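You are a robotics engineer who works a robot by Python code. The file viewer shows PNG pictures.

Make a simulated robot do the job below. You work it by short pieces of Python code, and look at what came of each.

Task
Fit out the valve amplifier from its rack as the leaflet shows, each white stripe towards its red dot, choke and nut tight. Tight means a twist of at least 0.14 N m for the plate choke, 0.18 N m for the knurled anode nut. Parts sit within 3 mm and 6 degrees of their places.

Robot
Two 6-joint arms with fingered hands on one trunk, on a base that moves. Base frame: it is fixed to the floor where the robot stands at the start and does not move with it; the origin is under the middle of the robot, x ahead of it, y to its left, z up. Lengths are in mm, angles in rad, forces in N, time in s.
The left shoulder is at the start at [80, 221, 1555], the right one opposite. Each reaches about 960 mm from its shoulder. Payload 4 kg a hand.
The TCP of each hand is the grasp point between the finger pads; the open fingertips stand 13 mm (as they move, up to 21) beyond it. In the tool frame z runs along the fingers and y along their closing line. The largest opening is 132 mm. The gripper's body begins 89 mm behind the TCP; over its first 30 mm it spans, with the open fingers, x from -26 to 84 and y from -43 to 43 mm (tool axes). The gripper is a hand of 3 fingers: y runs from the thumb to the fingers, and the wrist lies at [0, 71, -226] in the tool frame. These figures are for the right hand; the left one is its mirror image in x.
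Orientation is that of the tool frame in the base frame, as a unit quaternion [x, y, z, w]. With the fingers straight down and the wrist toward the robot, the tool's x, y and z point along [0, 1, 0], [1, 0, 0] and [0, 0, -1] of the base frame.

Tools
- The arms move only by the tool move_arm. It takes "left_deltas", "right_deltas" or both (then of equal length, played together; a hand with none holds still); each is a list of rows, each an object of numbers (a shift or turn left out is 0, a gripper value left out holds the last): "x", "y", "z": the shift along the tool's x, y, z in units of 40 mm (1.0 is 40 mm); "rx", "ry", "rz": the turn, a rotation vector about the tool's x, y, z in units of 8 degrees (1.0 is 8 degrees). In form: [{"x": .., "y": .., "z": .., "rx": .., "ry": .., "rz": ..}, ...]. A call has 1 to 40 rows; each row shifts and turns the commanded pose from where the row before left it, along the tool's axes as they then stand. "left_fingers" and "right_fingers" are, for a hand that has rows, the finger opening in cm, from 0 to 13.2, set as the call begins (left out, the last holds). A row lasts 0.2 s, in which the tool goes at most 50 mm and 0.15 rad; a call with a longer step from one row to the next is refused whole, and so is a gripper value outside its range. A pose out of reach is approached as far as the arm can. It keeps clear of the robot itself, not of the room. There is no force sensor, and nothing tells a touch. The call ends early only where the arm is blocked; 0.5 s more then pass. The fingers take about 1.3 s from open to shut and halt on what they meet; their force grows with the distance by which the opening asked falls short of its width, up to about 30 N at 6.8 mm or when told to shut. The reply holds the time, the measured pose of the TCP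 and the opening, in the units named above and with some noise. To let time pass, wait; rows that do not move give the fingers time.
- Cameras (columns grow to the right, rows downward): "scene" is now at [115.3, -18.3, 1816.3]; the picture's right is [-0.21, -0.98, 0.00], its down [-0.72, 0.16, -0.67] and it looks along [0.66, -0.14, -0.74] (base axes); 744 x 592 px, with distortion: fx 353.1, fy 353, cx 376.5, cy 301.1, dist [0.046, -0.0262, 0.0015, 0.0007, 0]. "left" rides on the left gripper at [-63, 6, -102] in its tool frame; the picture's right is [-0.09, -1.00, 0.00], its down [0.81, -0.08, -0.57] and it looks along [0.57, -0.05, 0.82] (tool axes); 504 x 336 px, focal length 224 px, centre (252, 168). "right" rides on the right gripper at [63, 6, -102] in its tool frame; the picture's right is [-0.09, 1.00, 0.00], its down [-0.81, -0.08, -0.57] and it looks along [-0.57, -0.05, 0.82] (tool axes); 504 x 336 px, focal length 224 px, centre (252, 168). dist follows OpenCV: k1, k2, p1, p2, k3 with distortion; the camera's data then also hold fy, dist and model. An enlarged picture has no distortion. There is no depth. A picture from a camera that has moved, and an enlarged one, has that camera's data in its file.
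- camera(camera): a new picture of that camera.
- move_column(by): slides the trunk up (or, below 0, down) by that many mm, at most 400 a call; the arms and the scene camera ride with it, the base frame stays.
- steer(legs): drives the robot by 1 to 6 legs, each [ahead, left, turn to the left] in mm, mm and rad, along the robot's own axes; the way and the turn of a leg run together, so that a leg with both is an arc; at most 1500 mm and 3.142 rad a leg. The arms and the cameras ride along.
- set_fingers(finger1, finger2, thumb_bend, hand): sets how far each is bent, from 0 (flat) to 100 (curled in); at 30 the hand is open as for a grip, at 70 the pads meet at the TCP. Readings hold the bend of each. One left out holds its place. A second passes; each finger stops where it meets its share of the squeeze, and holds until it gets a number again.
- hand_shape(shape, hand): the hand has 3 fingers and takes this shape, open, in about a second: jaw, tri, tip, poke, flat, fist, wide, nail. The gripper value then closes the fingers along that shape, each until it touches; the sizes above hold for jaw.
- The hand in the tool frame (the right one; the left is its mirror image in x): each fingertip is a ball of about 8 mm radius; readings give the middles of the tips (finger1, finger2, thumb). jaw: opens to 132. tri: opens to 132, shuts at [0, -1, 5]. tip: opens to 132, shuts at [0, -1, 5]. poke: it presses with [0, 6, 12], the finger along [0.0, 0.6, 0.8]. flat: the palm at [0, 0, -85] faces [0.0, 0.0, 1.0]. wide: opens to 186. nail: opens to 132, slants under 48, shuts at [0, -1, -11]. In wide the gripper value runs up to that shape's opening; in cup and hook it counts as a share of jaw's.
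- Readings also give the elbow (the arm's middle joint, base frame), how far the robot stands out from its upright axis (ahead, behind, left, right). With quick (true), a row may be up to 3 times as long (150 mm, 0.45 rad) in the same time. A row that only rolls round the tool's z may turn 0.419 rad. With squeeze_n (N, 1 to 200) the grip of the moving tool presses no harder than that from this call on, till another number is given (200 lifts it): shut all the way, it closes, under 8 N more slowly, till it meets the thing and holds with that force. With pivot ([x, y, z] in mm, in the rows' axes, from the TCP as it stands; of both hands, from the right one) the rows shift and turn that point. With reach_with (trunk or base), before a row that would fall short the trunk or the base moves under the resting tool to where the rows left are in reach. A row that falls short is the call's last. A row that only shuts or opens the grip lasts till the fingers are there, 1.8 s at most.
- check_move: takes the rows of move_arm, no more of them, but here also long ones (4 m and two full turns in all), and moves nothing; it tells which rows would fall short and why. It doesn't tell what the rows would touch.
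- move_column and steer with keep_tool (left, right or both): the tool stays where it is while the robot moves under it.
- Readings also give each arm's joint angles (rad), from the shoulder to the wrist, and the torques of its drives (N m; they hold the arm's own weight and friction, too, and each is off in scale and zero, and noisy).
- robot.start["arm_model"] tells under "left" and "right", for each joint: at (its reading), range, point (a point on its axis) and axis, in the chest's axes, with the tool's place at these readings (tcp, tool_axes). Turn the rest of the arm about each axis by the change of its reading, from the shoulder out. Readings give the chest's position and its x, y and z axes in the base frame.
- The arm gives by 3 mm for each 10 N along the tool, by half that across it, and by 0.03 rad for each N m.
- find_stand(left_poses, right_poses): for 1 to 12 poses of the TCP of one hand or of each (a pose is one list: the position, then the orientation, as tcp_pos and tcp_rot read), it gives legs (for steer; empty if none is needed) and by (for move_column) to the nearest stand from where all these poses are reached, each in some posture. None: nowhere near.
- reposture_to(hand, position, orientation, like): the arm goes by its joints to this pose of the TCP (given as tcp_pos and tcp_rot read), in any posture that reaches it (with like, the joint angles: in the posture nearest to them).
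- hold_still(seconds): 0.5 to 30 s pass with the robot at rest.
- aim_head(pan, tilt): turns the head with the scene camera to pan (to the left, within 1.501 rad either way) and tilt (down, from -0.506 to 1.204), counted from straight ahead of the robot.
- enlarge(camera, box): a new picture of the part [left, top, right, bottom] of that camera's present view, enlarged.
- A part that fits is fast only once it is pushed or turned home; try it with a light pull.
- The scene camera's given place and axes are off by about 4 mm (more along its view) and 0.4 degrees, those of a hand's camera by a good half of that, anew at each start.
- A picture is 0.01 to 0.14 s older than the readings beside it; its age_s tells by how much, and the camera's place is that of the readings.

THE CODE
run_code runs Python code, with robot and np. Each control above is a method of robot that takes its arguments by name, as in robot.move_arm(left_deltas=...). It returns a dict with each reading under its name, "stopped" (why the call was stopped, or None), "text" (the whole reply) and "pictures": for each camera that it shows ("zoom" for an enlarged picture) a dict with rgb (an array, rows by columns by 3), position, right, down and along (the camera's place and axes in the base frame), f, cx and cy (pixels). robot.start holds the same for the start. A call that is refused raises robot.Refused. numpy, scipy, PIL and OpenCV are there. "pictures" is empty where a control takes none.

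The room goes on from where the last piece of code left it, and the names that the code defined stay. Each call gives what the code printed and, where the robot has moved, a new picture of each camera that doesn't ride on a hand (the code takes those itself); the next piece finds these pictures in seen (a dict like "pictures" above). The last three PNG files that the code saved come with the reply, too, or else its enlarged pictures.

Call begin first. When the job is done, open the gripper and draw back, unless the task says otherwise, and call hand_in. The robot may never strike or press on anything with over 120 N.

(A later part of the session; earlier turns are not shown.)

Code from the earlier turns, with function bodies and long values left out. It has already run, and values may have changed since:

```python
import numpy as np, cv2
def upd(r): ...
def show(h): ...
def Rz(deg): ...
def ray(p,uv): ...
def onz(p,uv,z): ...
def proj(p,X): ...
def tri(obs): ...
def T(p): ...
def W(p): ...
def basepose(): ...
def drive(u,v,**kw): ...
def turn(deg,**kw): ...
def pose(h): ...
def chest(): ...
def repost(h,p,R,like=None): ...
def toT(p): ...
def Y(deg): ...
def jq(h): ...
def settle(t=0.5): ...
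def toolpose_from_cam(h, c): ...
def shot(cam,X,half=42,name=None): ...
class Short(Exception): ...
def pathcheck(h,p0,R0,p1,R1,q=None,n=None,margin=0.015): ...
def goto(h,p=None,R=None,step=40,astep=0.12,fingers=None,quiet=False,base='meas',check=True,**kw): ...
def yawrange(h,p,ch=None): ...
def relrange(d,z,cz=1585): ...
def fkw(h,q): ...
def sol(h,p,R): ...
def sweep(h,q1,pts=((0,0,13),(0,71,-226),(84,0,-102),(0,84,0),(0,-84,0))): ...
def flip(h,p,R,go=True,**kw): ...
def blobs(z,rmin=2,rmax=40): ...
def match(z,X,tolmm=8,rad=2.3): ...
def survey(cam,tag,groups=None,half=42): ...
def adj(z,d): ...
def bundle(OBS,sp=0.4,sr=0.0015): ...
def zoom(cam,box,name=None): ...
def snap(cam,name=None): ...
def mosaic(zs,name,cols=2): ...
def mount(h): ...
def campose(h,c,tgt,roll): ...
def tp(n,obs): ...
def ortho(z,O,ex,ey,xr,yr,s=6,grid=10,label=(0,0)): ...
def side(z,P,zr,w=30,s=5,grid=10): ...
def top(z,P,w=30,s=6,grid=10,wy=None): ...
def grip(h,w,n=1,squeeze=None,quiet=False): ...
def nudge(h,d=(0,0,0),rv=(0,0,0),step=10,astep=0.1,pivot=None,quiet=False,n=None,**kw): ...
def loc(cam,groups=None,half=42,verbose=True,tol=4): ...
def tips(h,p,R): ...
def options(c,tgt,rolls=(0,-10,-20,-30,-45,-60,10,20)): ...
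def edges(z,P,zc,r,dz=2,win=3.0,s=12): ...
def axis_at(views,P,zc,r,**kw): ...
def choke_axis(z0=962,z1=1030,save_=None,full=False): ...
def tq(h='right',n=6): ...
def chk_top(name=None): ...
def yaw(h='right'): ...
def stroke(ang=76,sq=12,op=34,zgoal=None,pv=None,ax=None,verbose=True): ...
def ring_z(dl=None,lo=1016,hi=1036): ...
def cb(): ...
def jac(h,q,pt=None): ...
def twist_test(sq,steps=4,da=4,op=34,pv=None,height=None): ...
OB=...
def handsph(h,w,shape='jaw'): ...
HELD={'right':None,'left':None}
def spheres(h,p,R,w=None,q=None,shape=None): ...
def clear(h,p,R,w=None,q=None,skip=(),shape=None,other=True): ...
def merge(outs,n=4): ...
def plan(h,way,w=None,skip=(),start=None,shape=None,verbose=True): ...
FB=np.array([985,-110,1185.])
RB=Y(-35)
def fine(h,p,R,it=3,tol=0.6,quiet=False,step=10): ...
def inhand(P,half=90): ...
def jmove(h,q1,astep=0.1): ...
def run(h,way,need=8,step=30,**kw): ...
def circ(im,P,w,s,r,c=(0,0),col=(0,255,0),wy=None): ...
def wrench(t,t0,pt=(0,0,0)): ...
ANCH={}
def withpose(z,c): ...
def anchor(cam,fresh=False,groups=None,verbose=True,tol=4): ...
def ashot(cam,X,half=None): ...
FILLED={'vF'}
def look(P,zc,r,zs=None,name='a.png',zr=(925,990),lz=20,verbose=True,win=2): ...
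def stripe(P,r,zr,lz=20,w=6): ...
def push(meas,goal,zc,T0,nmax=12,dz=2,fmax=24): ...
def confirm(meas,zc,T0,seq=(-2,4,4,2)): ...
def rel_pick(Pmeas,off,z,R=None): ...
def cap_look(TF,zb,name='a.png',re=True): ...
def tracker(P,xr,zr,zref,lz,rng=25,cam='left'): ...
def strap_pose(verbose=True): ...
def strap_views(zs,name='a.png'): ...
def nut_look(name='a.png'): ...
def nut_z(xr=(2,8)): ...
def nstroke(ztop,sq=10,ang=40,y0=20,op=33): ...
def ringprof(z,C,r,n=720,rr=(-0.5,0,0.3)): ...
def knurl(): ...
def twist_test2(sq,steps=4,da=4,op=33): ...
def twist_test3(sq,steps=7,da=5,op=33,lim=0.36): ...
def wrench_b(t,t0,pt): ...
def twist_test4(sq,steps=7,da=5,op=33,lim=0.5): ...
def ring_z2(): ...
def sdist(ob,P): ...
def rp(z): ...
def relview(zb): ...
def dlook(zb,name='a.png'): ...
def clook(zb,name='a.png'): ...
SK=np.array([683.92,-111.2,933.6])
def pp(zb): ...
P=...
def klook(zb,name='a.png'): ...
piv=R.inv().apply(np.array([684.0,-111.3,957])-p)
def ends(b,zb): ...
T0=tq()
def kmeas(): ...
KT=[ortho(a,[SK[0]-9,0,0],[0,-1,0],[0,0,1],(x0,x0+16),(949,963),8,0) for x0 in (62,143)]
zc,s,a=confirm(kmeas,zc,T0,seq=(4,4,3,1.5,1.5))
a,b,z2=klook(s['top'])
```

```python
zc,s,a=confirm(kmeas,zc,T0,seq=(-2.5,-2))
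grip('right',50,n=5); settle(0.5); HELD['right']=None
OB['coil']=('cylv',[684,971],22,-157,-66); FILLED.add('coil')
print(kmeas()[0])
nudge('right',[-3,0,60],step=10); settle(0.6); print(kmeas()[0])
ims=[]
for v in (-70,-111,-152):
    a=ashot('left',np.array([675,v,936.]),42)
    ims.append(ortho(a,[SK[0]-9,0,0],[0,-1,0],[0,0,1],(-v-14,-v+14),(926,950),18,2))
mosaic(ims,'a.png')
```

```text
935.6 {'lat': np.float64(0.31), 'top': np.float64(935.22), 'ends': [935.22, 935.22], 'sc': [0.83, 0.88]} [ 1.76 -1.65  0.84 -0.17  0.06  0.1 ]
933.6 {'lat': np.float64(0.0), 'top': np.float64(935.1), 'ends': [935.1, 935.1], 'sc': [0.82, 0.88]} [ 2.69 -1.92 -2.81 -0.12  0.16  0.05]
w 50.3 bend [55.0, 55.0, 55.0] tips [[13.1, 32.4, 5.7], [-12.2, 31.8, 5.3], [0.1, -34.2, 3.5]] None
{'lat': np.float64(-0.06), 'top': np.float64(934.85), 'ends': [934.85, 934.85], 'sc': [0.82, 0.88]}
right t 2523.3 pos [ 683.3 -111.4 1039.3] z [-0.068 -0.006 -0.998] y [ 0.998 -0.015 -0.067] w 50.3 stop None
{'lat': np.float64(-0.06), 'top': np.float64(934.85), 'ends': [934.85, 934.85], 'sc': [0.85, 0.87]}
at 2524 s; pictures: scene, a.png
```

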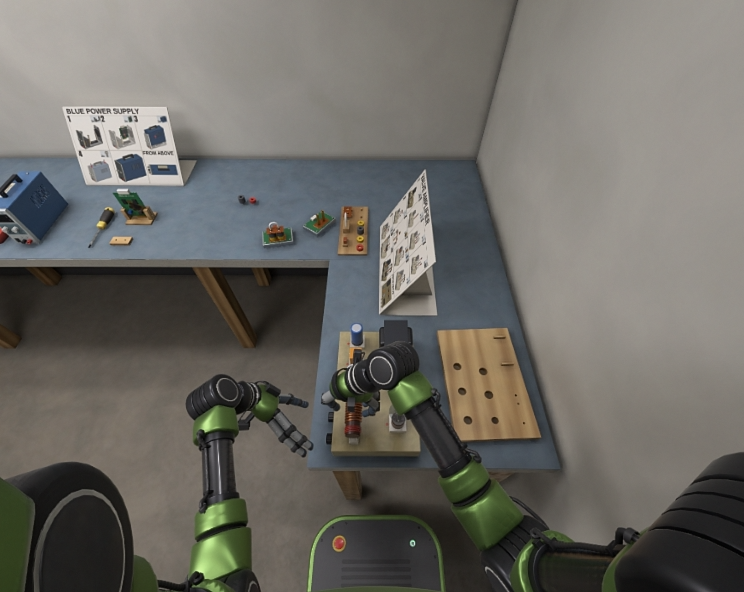

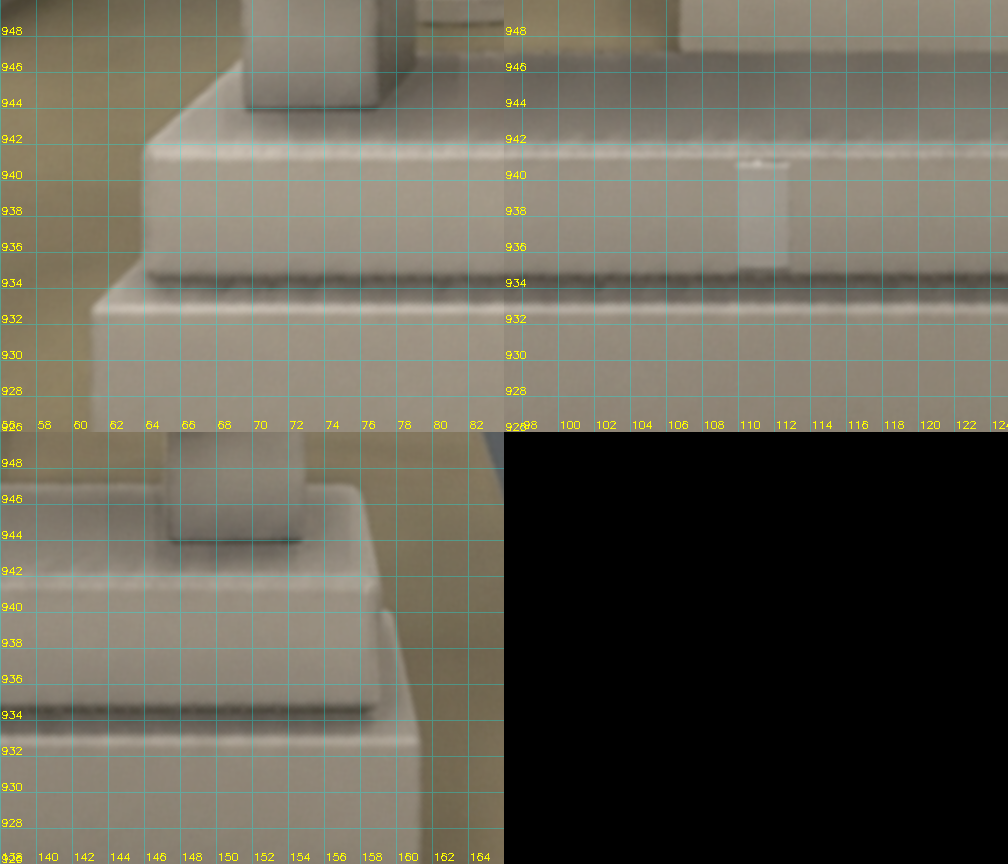

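```python
run('right',[([678,-111,1130],pose('right')[1],15),([680,-100,1200],Y(0)),([700,-40,1230],Y(0)),([900,-60,1230],Y(-20)),(FB,RB)])
settle(0.6)
b=shot('scene',np.array([745,-10,960.]),90,'a.png')
P=campose('left',np.array((400,-30,1080.)),np.array((720,-10,985.)),-30)
print(plan('left',[(P[0],P[1])]))
```

```text
[ 678. -111. 1130.] [-0.57  0.02  0.    2.08  0.62 -1.6   2.34] [('vN', 'finger', 25), ('capN', 'finger', 26), ('strap', 'finger', 29), ('resN', 'finger', 32)]
  [ 680. -100. 1200.] [-0.58  0.16  0.    2.15  0.59 -1.83  2.46] [('resN', 'finger', 66), ('nutF', 'finger', 71), ('strap', 'finger', 74), ('capN', 'finger', 74)]
  [ 700.  -40. 1230.] [-0.46  0.3   0.    2.05  0.66 -1.92  2.41] [('nutF', 'finger', 107), ('resN', 'finger', 111), ('chokestud', 'finger', 117), ('resF', 'finger', 118)]
  unreachable at 0.81 to [ 900.  -60. 1230.] [-0.11  0.14  0.    2.29  0.72 -2.01  2.41]
Traceback (most recent call last):
  File "code188", line 1, in <module>
    run('right',[([678,-111,1130],pose('right')[1],15),([680,-100,1200],Y(0)),([700,-40,1230],Y(0)),([900,-60,1230],Y(-20)),(FB,RB)])
    ~~~^^^^^^^^^^^^^^^^^^^^^^^^^^^^^^^^^^^^^^^^^^^^^^^^^^^^^^^^^^^^^^^^^^^^^^^^^^^^^^^^^^^^^^^^^^^^^^^^^^^^^^^^^^^^^^^^^^^^^^^^^^^^^^
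  File "code57", line 12, in run
    if c<need: raise Short('clearance %s'%c)
               ^^^^^^^^^^^^^^^^^^^^^^^^^^^^^
Short: clearance -1000000000.0
at 2524 s; pictures: none, as the robot has not moved
```

```python
run('right',[([678,-111,1130],pose('right')[1],15),([680,-90,1180],Y(0)),([690,60,1190],Y(0)),([900,80,1180],Y(-10)),(FB,RB)])
settle(0.6)
b=shot('scene',np.array([745,-10,960.]),90,'a.png')
P=campose('left',np.array((400,-30,1080.)),np.array((720,-10,985.)),-30)
print(plan('left',[(P[0],P[1])]))
```

```text
[ 678. -111. 1130.] [-0.57  0.02  0.    2.08  0.62 -1.6   2.34] [('vN', 'finger', 25), ('capN', 'finger', 26), ('strap', 'finger', 29), ('resN', 'finger', 32)]
  [ 680.  -90. 1180.] [-0.57  0.15  0.    2.1   0.59 -1.78  2.41] [('resN', 'finger', 65), ('nutF', 'finger', 69), ('capN', 'finger', 73), ('strap', 'finger', 73)]
  [ 690.   60. 1190.] [-0.39  0.46  0.    1.66  0.65 -1.76  2.22] [('nutF', 'finger', 87), ('resN', 'finger', 94), ('resF', 'finger', 94), ('chokestud', 'finger', 97)]
  [ 900.   80. 1180.] [ 0.03  0.37  0.    1.77  0.74 -1.91  2.07] [('capFp', 'finger', 85), ('resF', 'finger', 85), ('strap', 'finger', 88), ('capF', 'finger', 90)]
  [ 985. -110. 1185.] [ 0.31 -0.11  0.    2.42  0.72 -1.95  2.27] [('wall', 'wrist', 99), ('resF', 'thumb', 114), ('strap', 'thumb', 114), ('capF', 'thumb', 115)]
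right t 2532.6 pos [ 985.7 -111.2 1185.8] z [-0.004  0.007 -1.   ] y [ 0.821 -0.572 -0.007] w 50.3 stop None
  [ 513.  -26. 1040.] [ 0.36  0.07  0.    1.66  0.56 -1.49 -2.96] [('knobs', 'thumb', 59), ('chassis', 'thumb', 72), ('coil', 'finger', 79), ('table', 'thumb', 83)]
59
at 2533 s; pictures: scene, a.png
```

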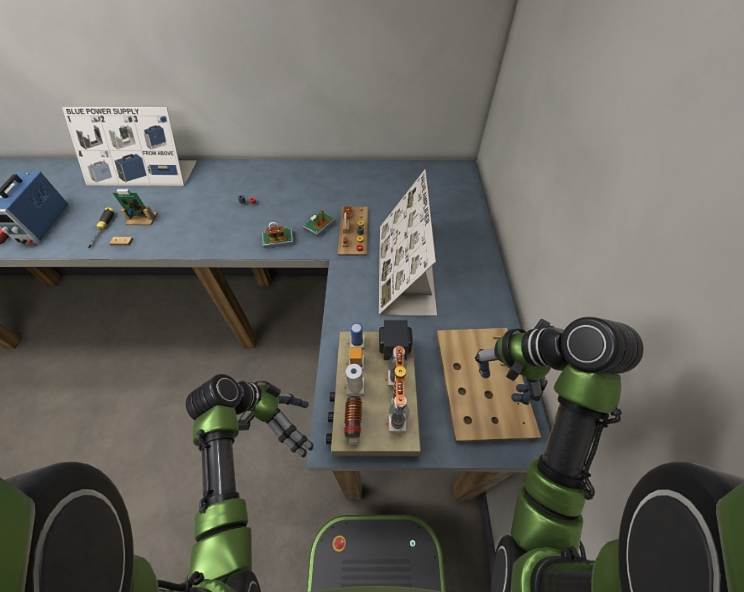

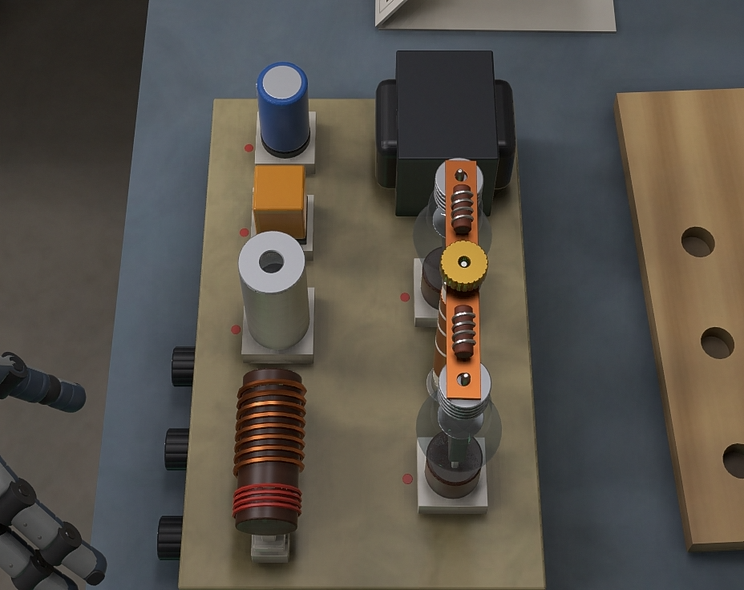

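```python
run('left',[(P[0],P[1])]); settle(0.8)
ANCH.pop('left',None)
z=shot('left',np.array([740,-15,1010.]),150)
from PIL import Image
def upright(z,C,w,zr,s):
    return side(z,C,zr,w,s,0)
im=side(z,np.array([740,-15,0.]),(880,1125),190,3,0)
zl=shot('left',np.array([820,520,990.]),70)
Image.fromarray(im).save('a.png')
c=snap('left','b.png')
z2=shot('left',np.array([794,-51,1075.]),62)
mosaic([ortho(z2,[794,0,0],[0,-1,0],[0,0,1],(-40,140),(1020,1115),6,10)],'c.png')
```

```text
[ 513.  -26. 1040.] [ 0.36  0.07  0.    1.66  0.56 -1.49 -2.96] [('knobs', 'thumb', 59), ('chassis', 'thumb', 72), ('coil', 'finger', 79), ('table', 'thumb', 83)]
left t 2534.8 pos [ 512.5  -25.6 1040. ] z [ 0.663 -0.246 -0.707] y [ 0.126 -0.894  0.43 ] w 131.9 stop None
at 2536 s; pictures: scene, a.png, b.png
```

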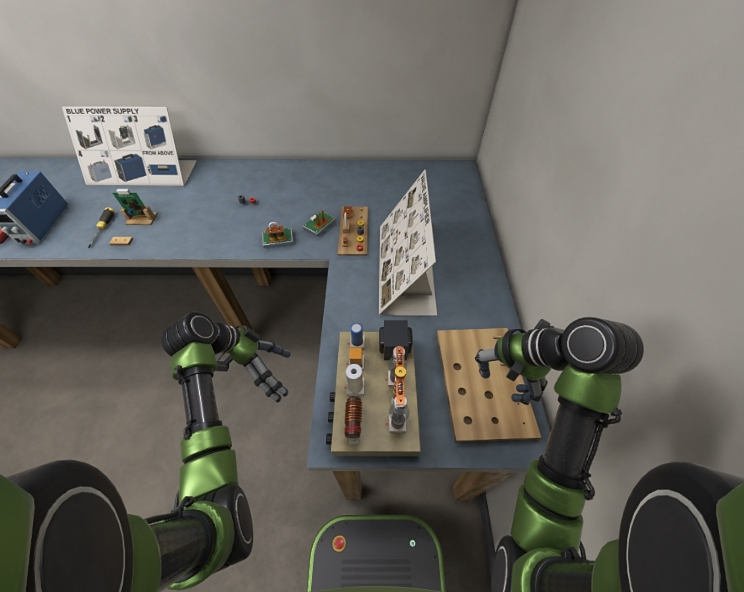

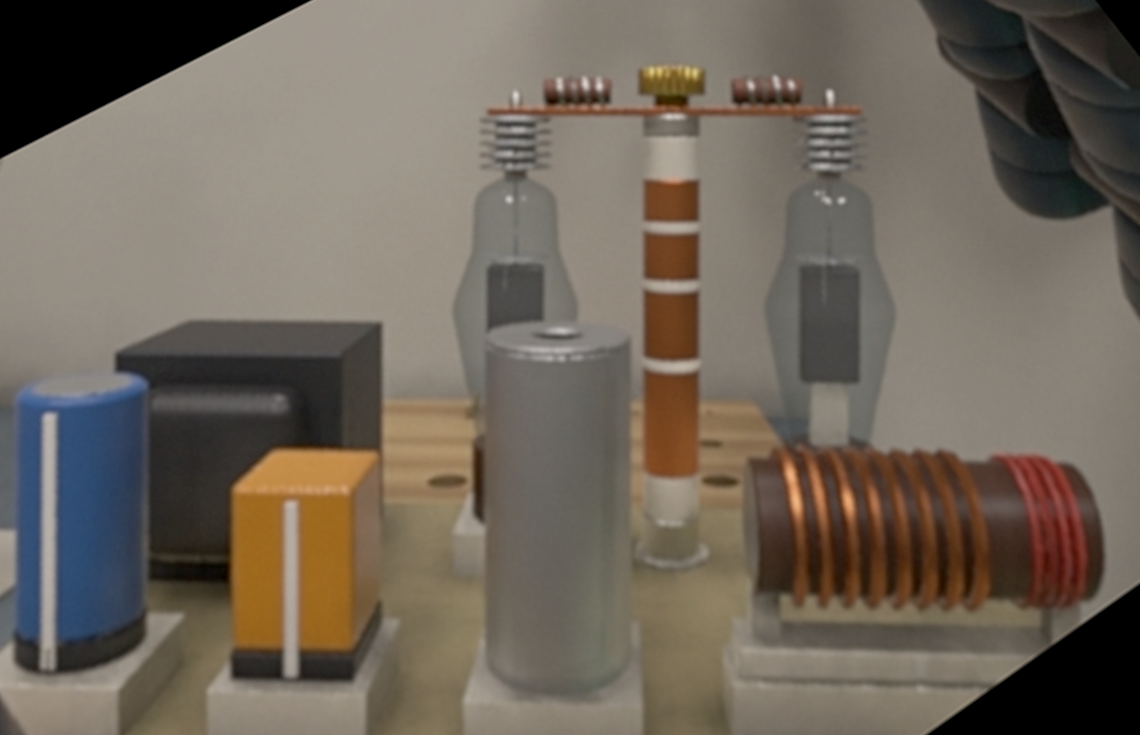

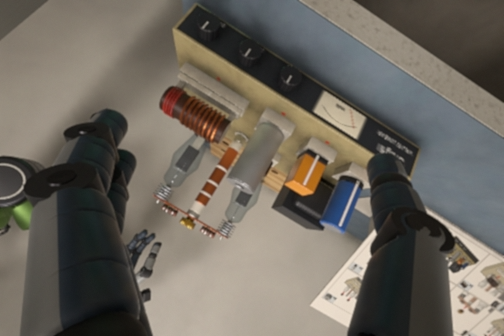

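```python
ok=None
for cam,roll in [((430,150,1150),-30),((420,100,1130),-40),((430,200,1180),-20),((400,50,1120),-45)]:
    P=campose('left',np.array(cam,float),np.array((800,500,990.)),roll)
    c=plan('left',[(P[0],P[1])])
    if c>30: ok=P; break
if ok:
    run('left',[(ok[0],ok[1])]); settle(0.8)
    c=snap('left','b.png')
    z=shot('left',np.array([800,500,990.]),110)
    im=side(z,np.array([800,500,0.]),(840,1140),230,3,0)
    Image.fromarray(im).save('a.png')
```

```text
[ 514.  225. 1108.] [ 0.18  0.49  0.    1.27  0.18 -1.19 -2.14] [('drv', 'finger', 127), ('chassis', 'thumb', 145), ('capac', 'finger', 146), ('coil', 'finger', 152)]
  [ 514.  225. 1108.] [ 0.18  0.49  0.    1.27  0.18 -1.19 -2.14] [('drv', 'finger', 127), ('chassis', 'thumb', 145), ('capac', 'finger', 146), ('coil', 'finger', 152)]
left t 2538.0 pos [ 515.8  225.2 1109.1] z [ 0.653  0.228 -0.722] y [ 0.678 -0.601  0.424] w 131.9 stop None
at 2539 s; pictures: scene, b.png, a.png
```

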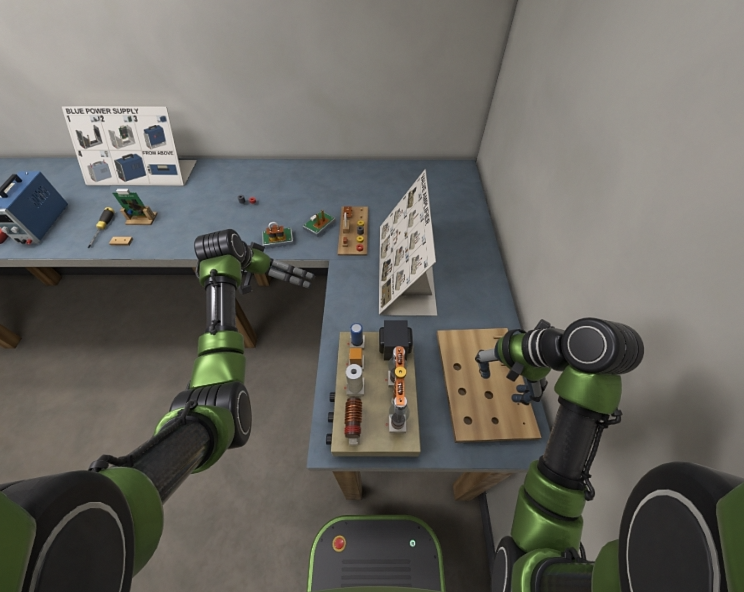

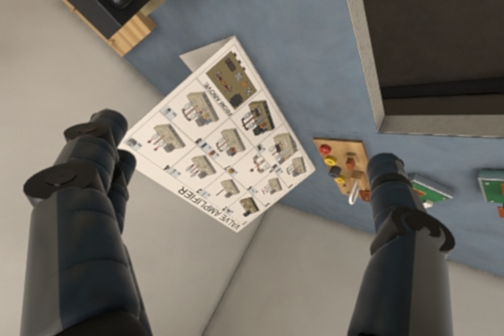

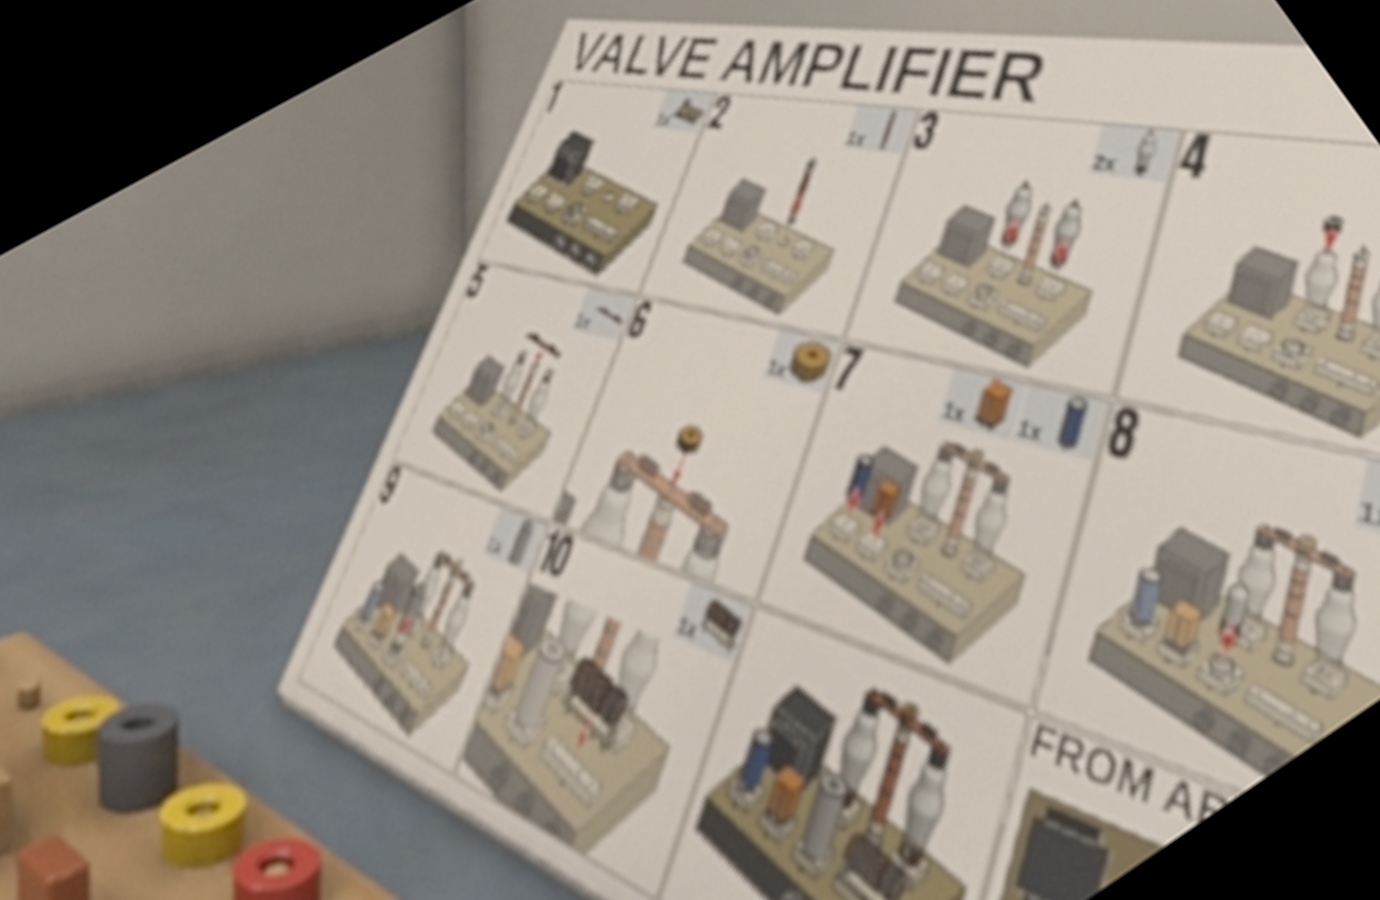

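```python
print(merge([clear('right',*pose('right'),110,jq('right'))]))
grip('right',110,n=6,squeeze=200)
p,R=pose('left')
run('left',[(p+[-60,-60,30],R)])
settle(3)
b=shot('scene',np.array([745,-10,960.]),90,'a.png')
```

```text
[('wall', 'wrist', 98), ('nutF', 'thumb', 140), ('resN', 'thumb', 145), ('strap', 'thumb', 150)]
w 108.1 bend [37.0, 37.0, 37.0] tips [[12.3, 62.7, 4.8], [-11.6, 61.7, 4.8], [-0.4, -64.3, 2.9]] None
  [ 456.  165. 1138.] [ 0.32  0.38  0.    1.53  0.24 -1.37 -2.24] [('capac', 'finger', 163), ('leaflet', 'finger', 185), ('relay', 'finger', 197), ('drv', 'finger', 217)]
left t 2541.9 pos [ 454.6  164.2 1138.2] z [ 0.654  0.23  -0.72 ] y [ 0.678 -0.599  0.425] w 131.9 stop None
at 2545 s; pictures: scene, a.png
```

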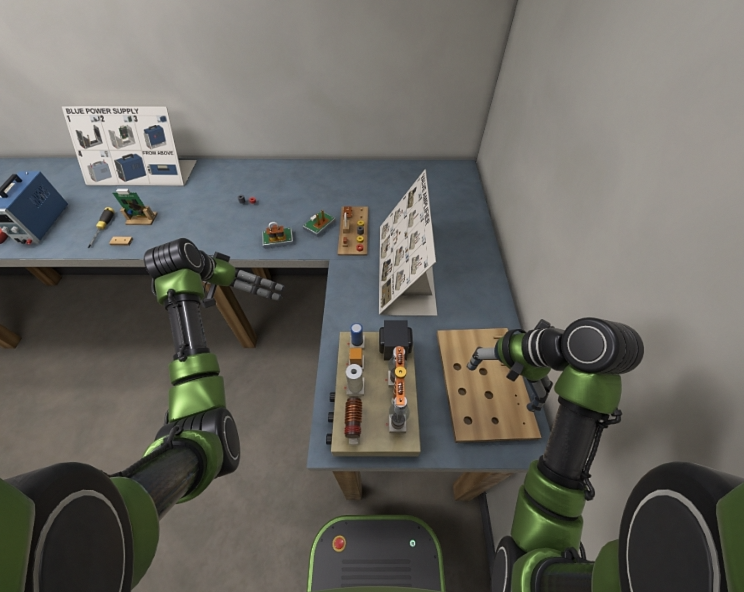

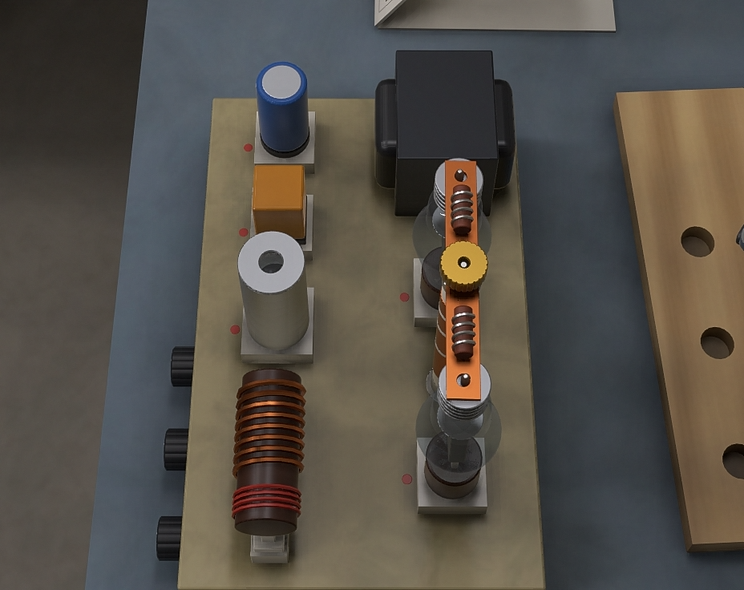

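Request:
hand_in()

```text
Handed in.
```

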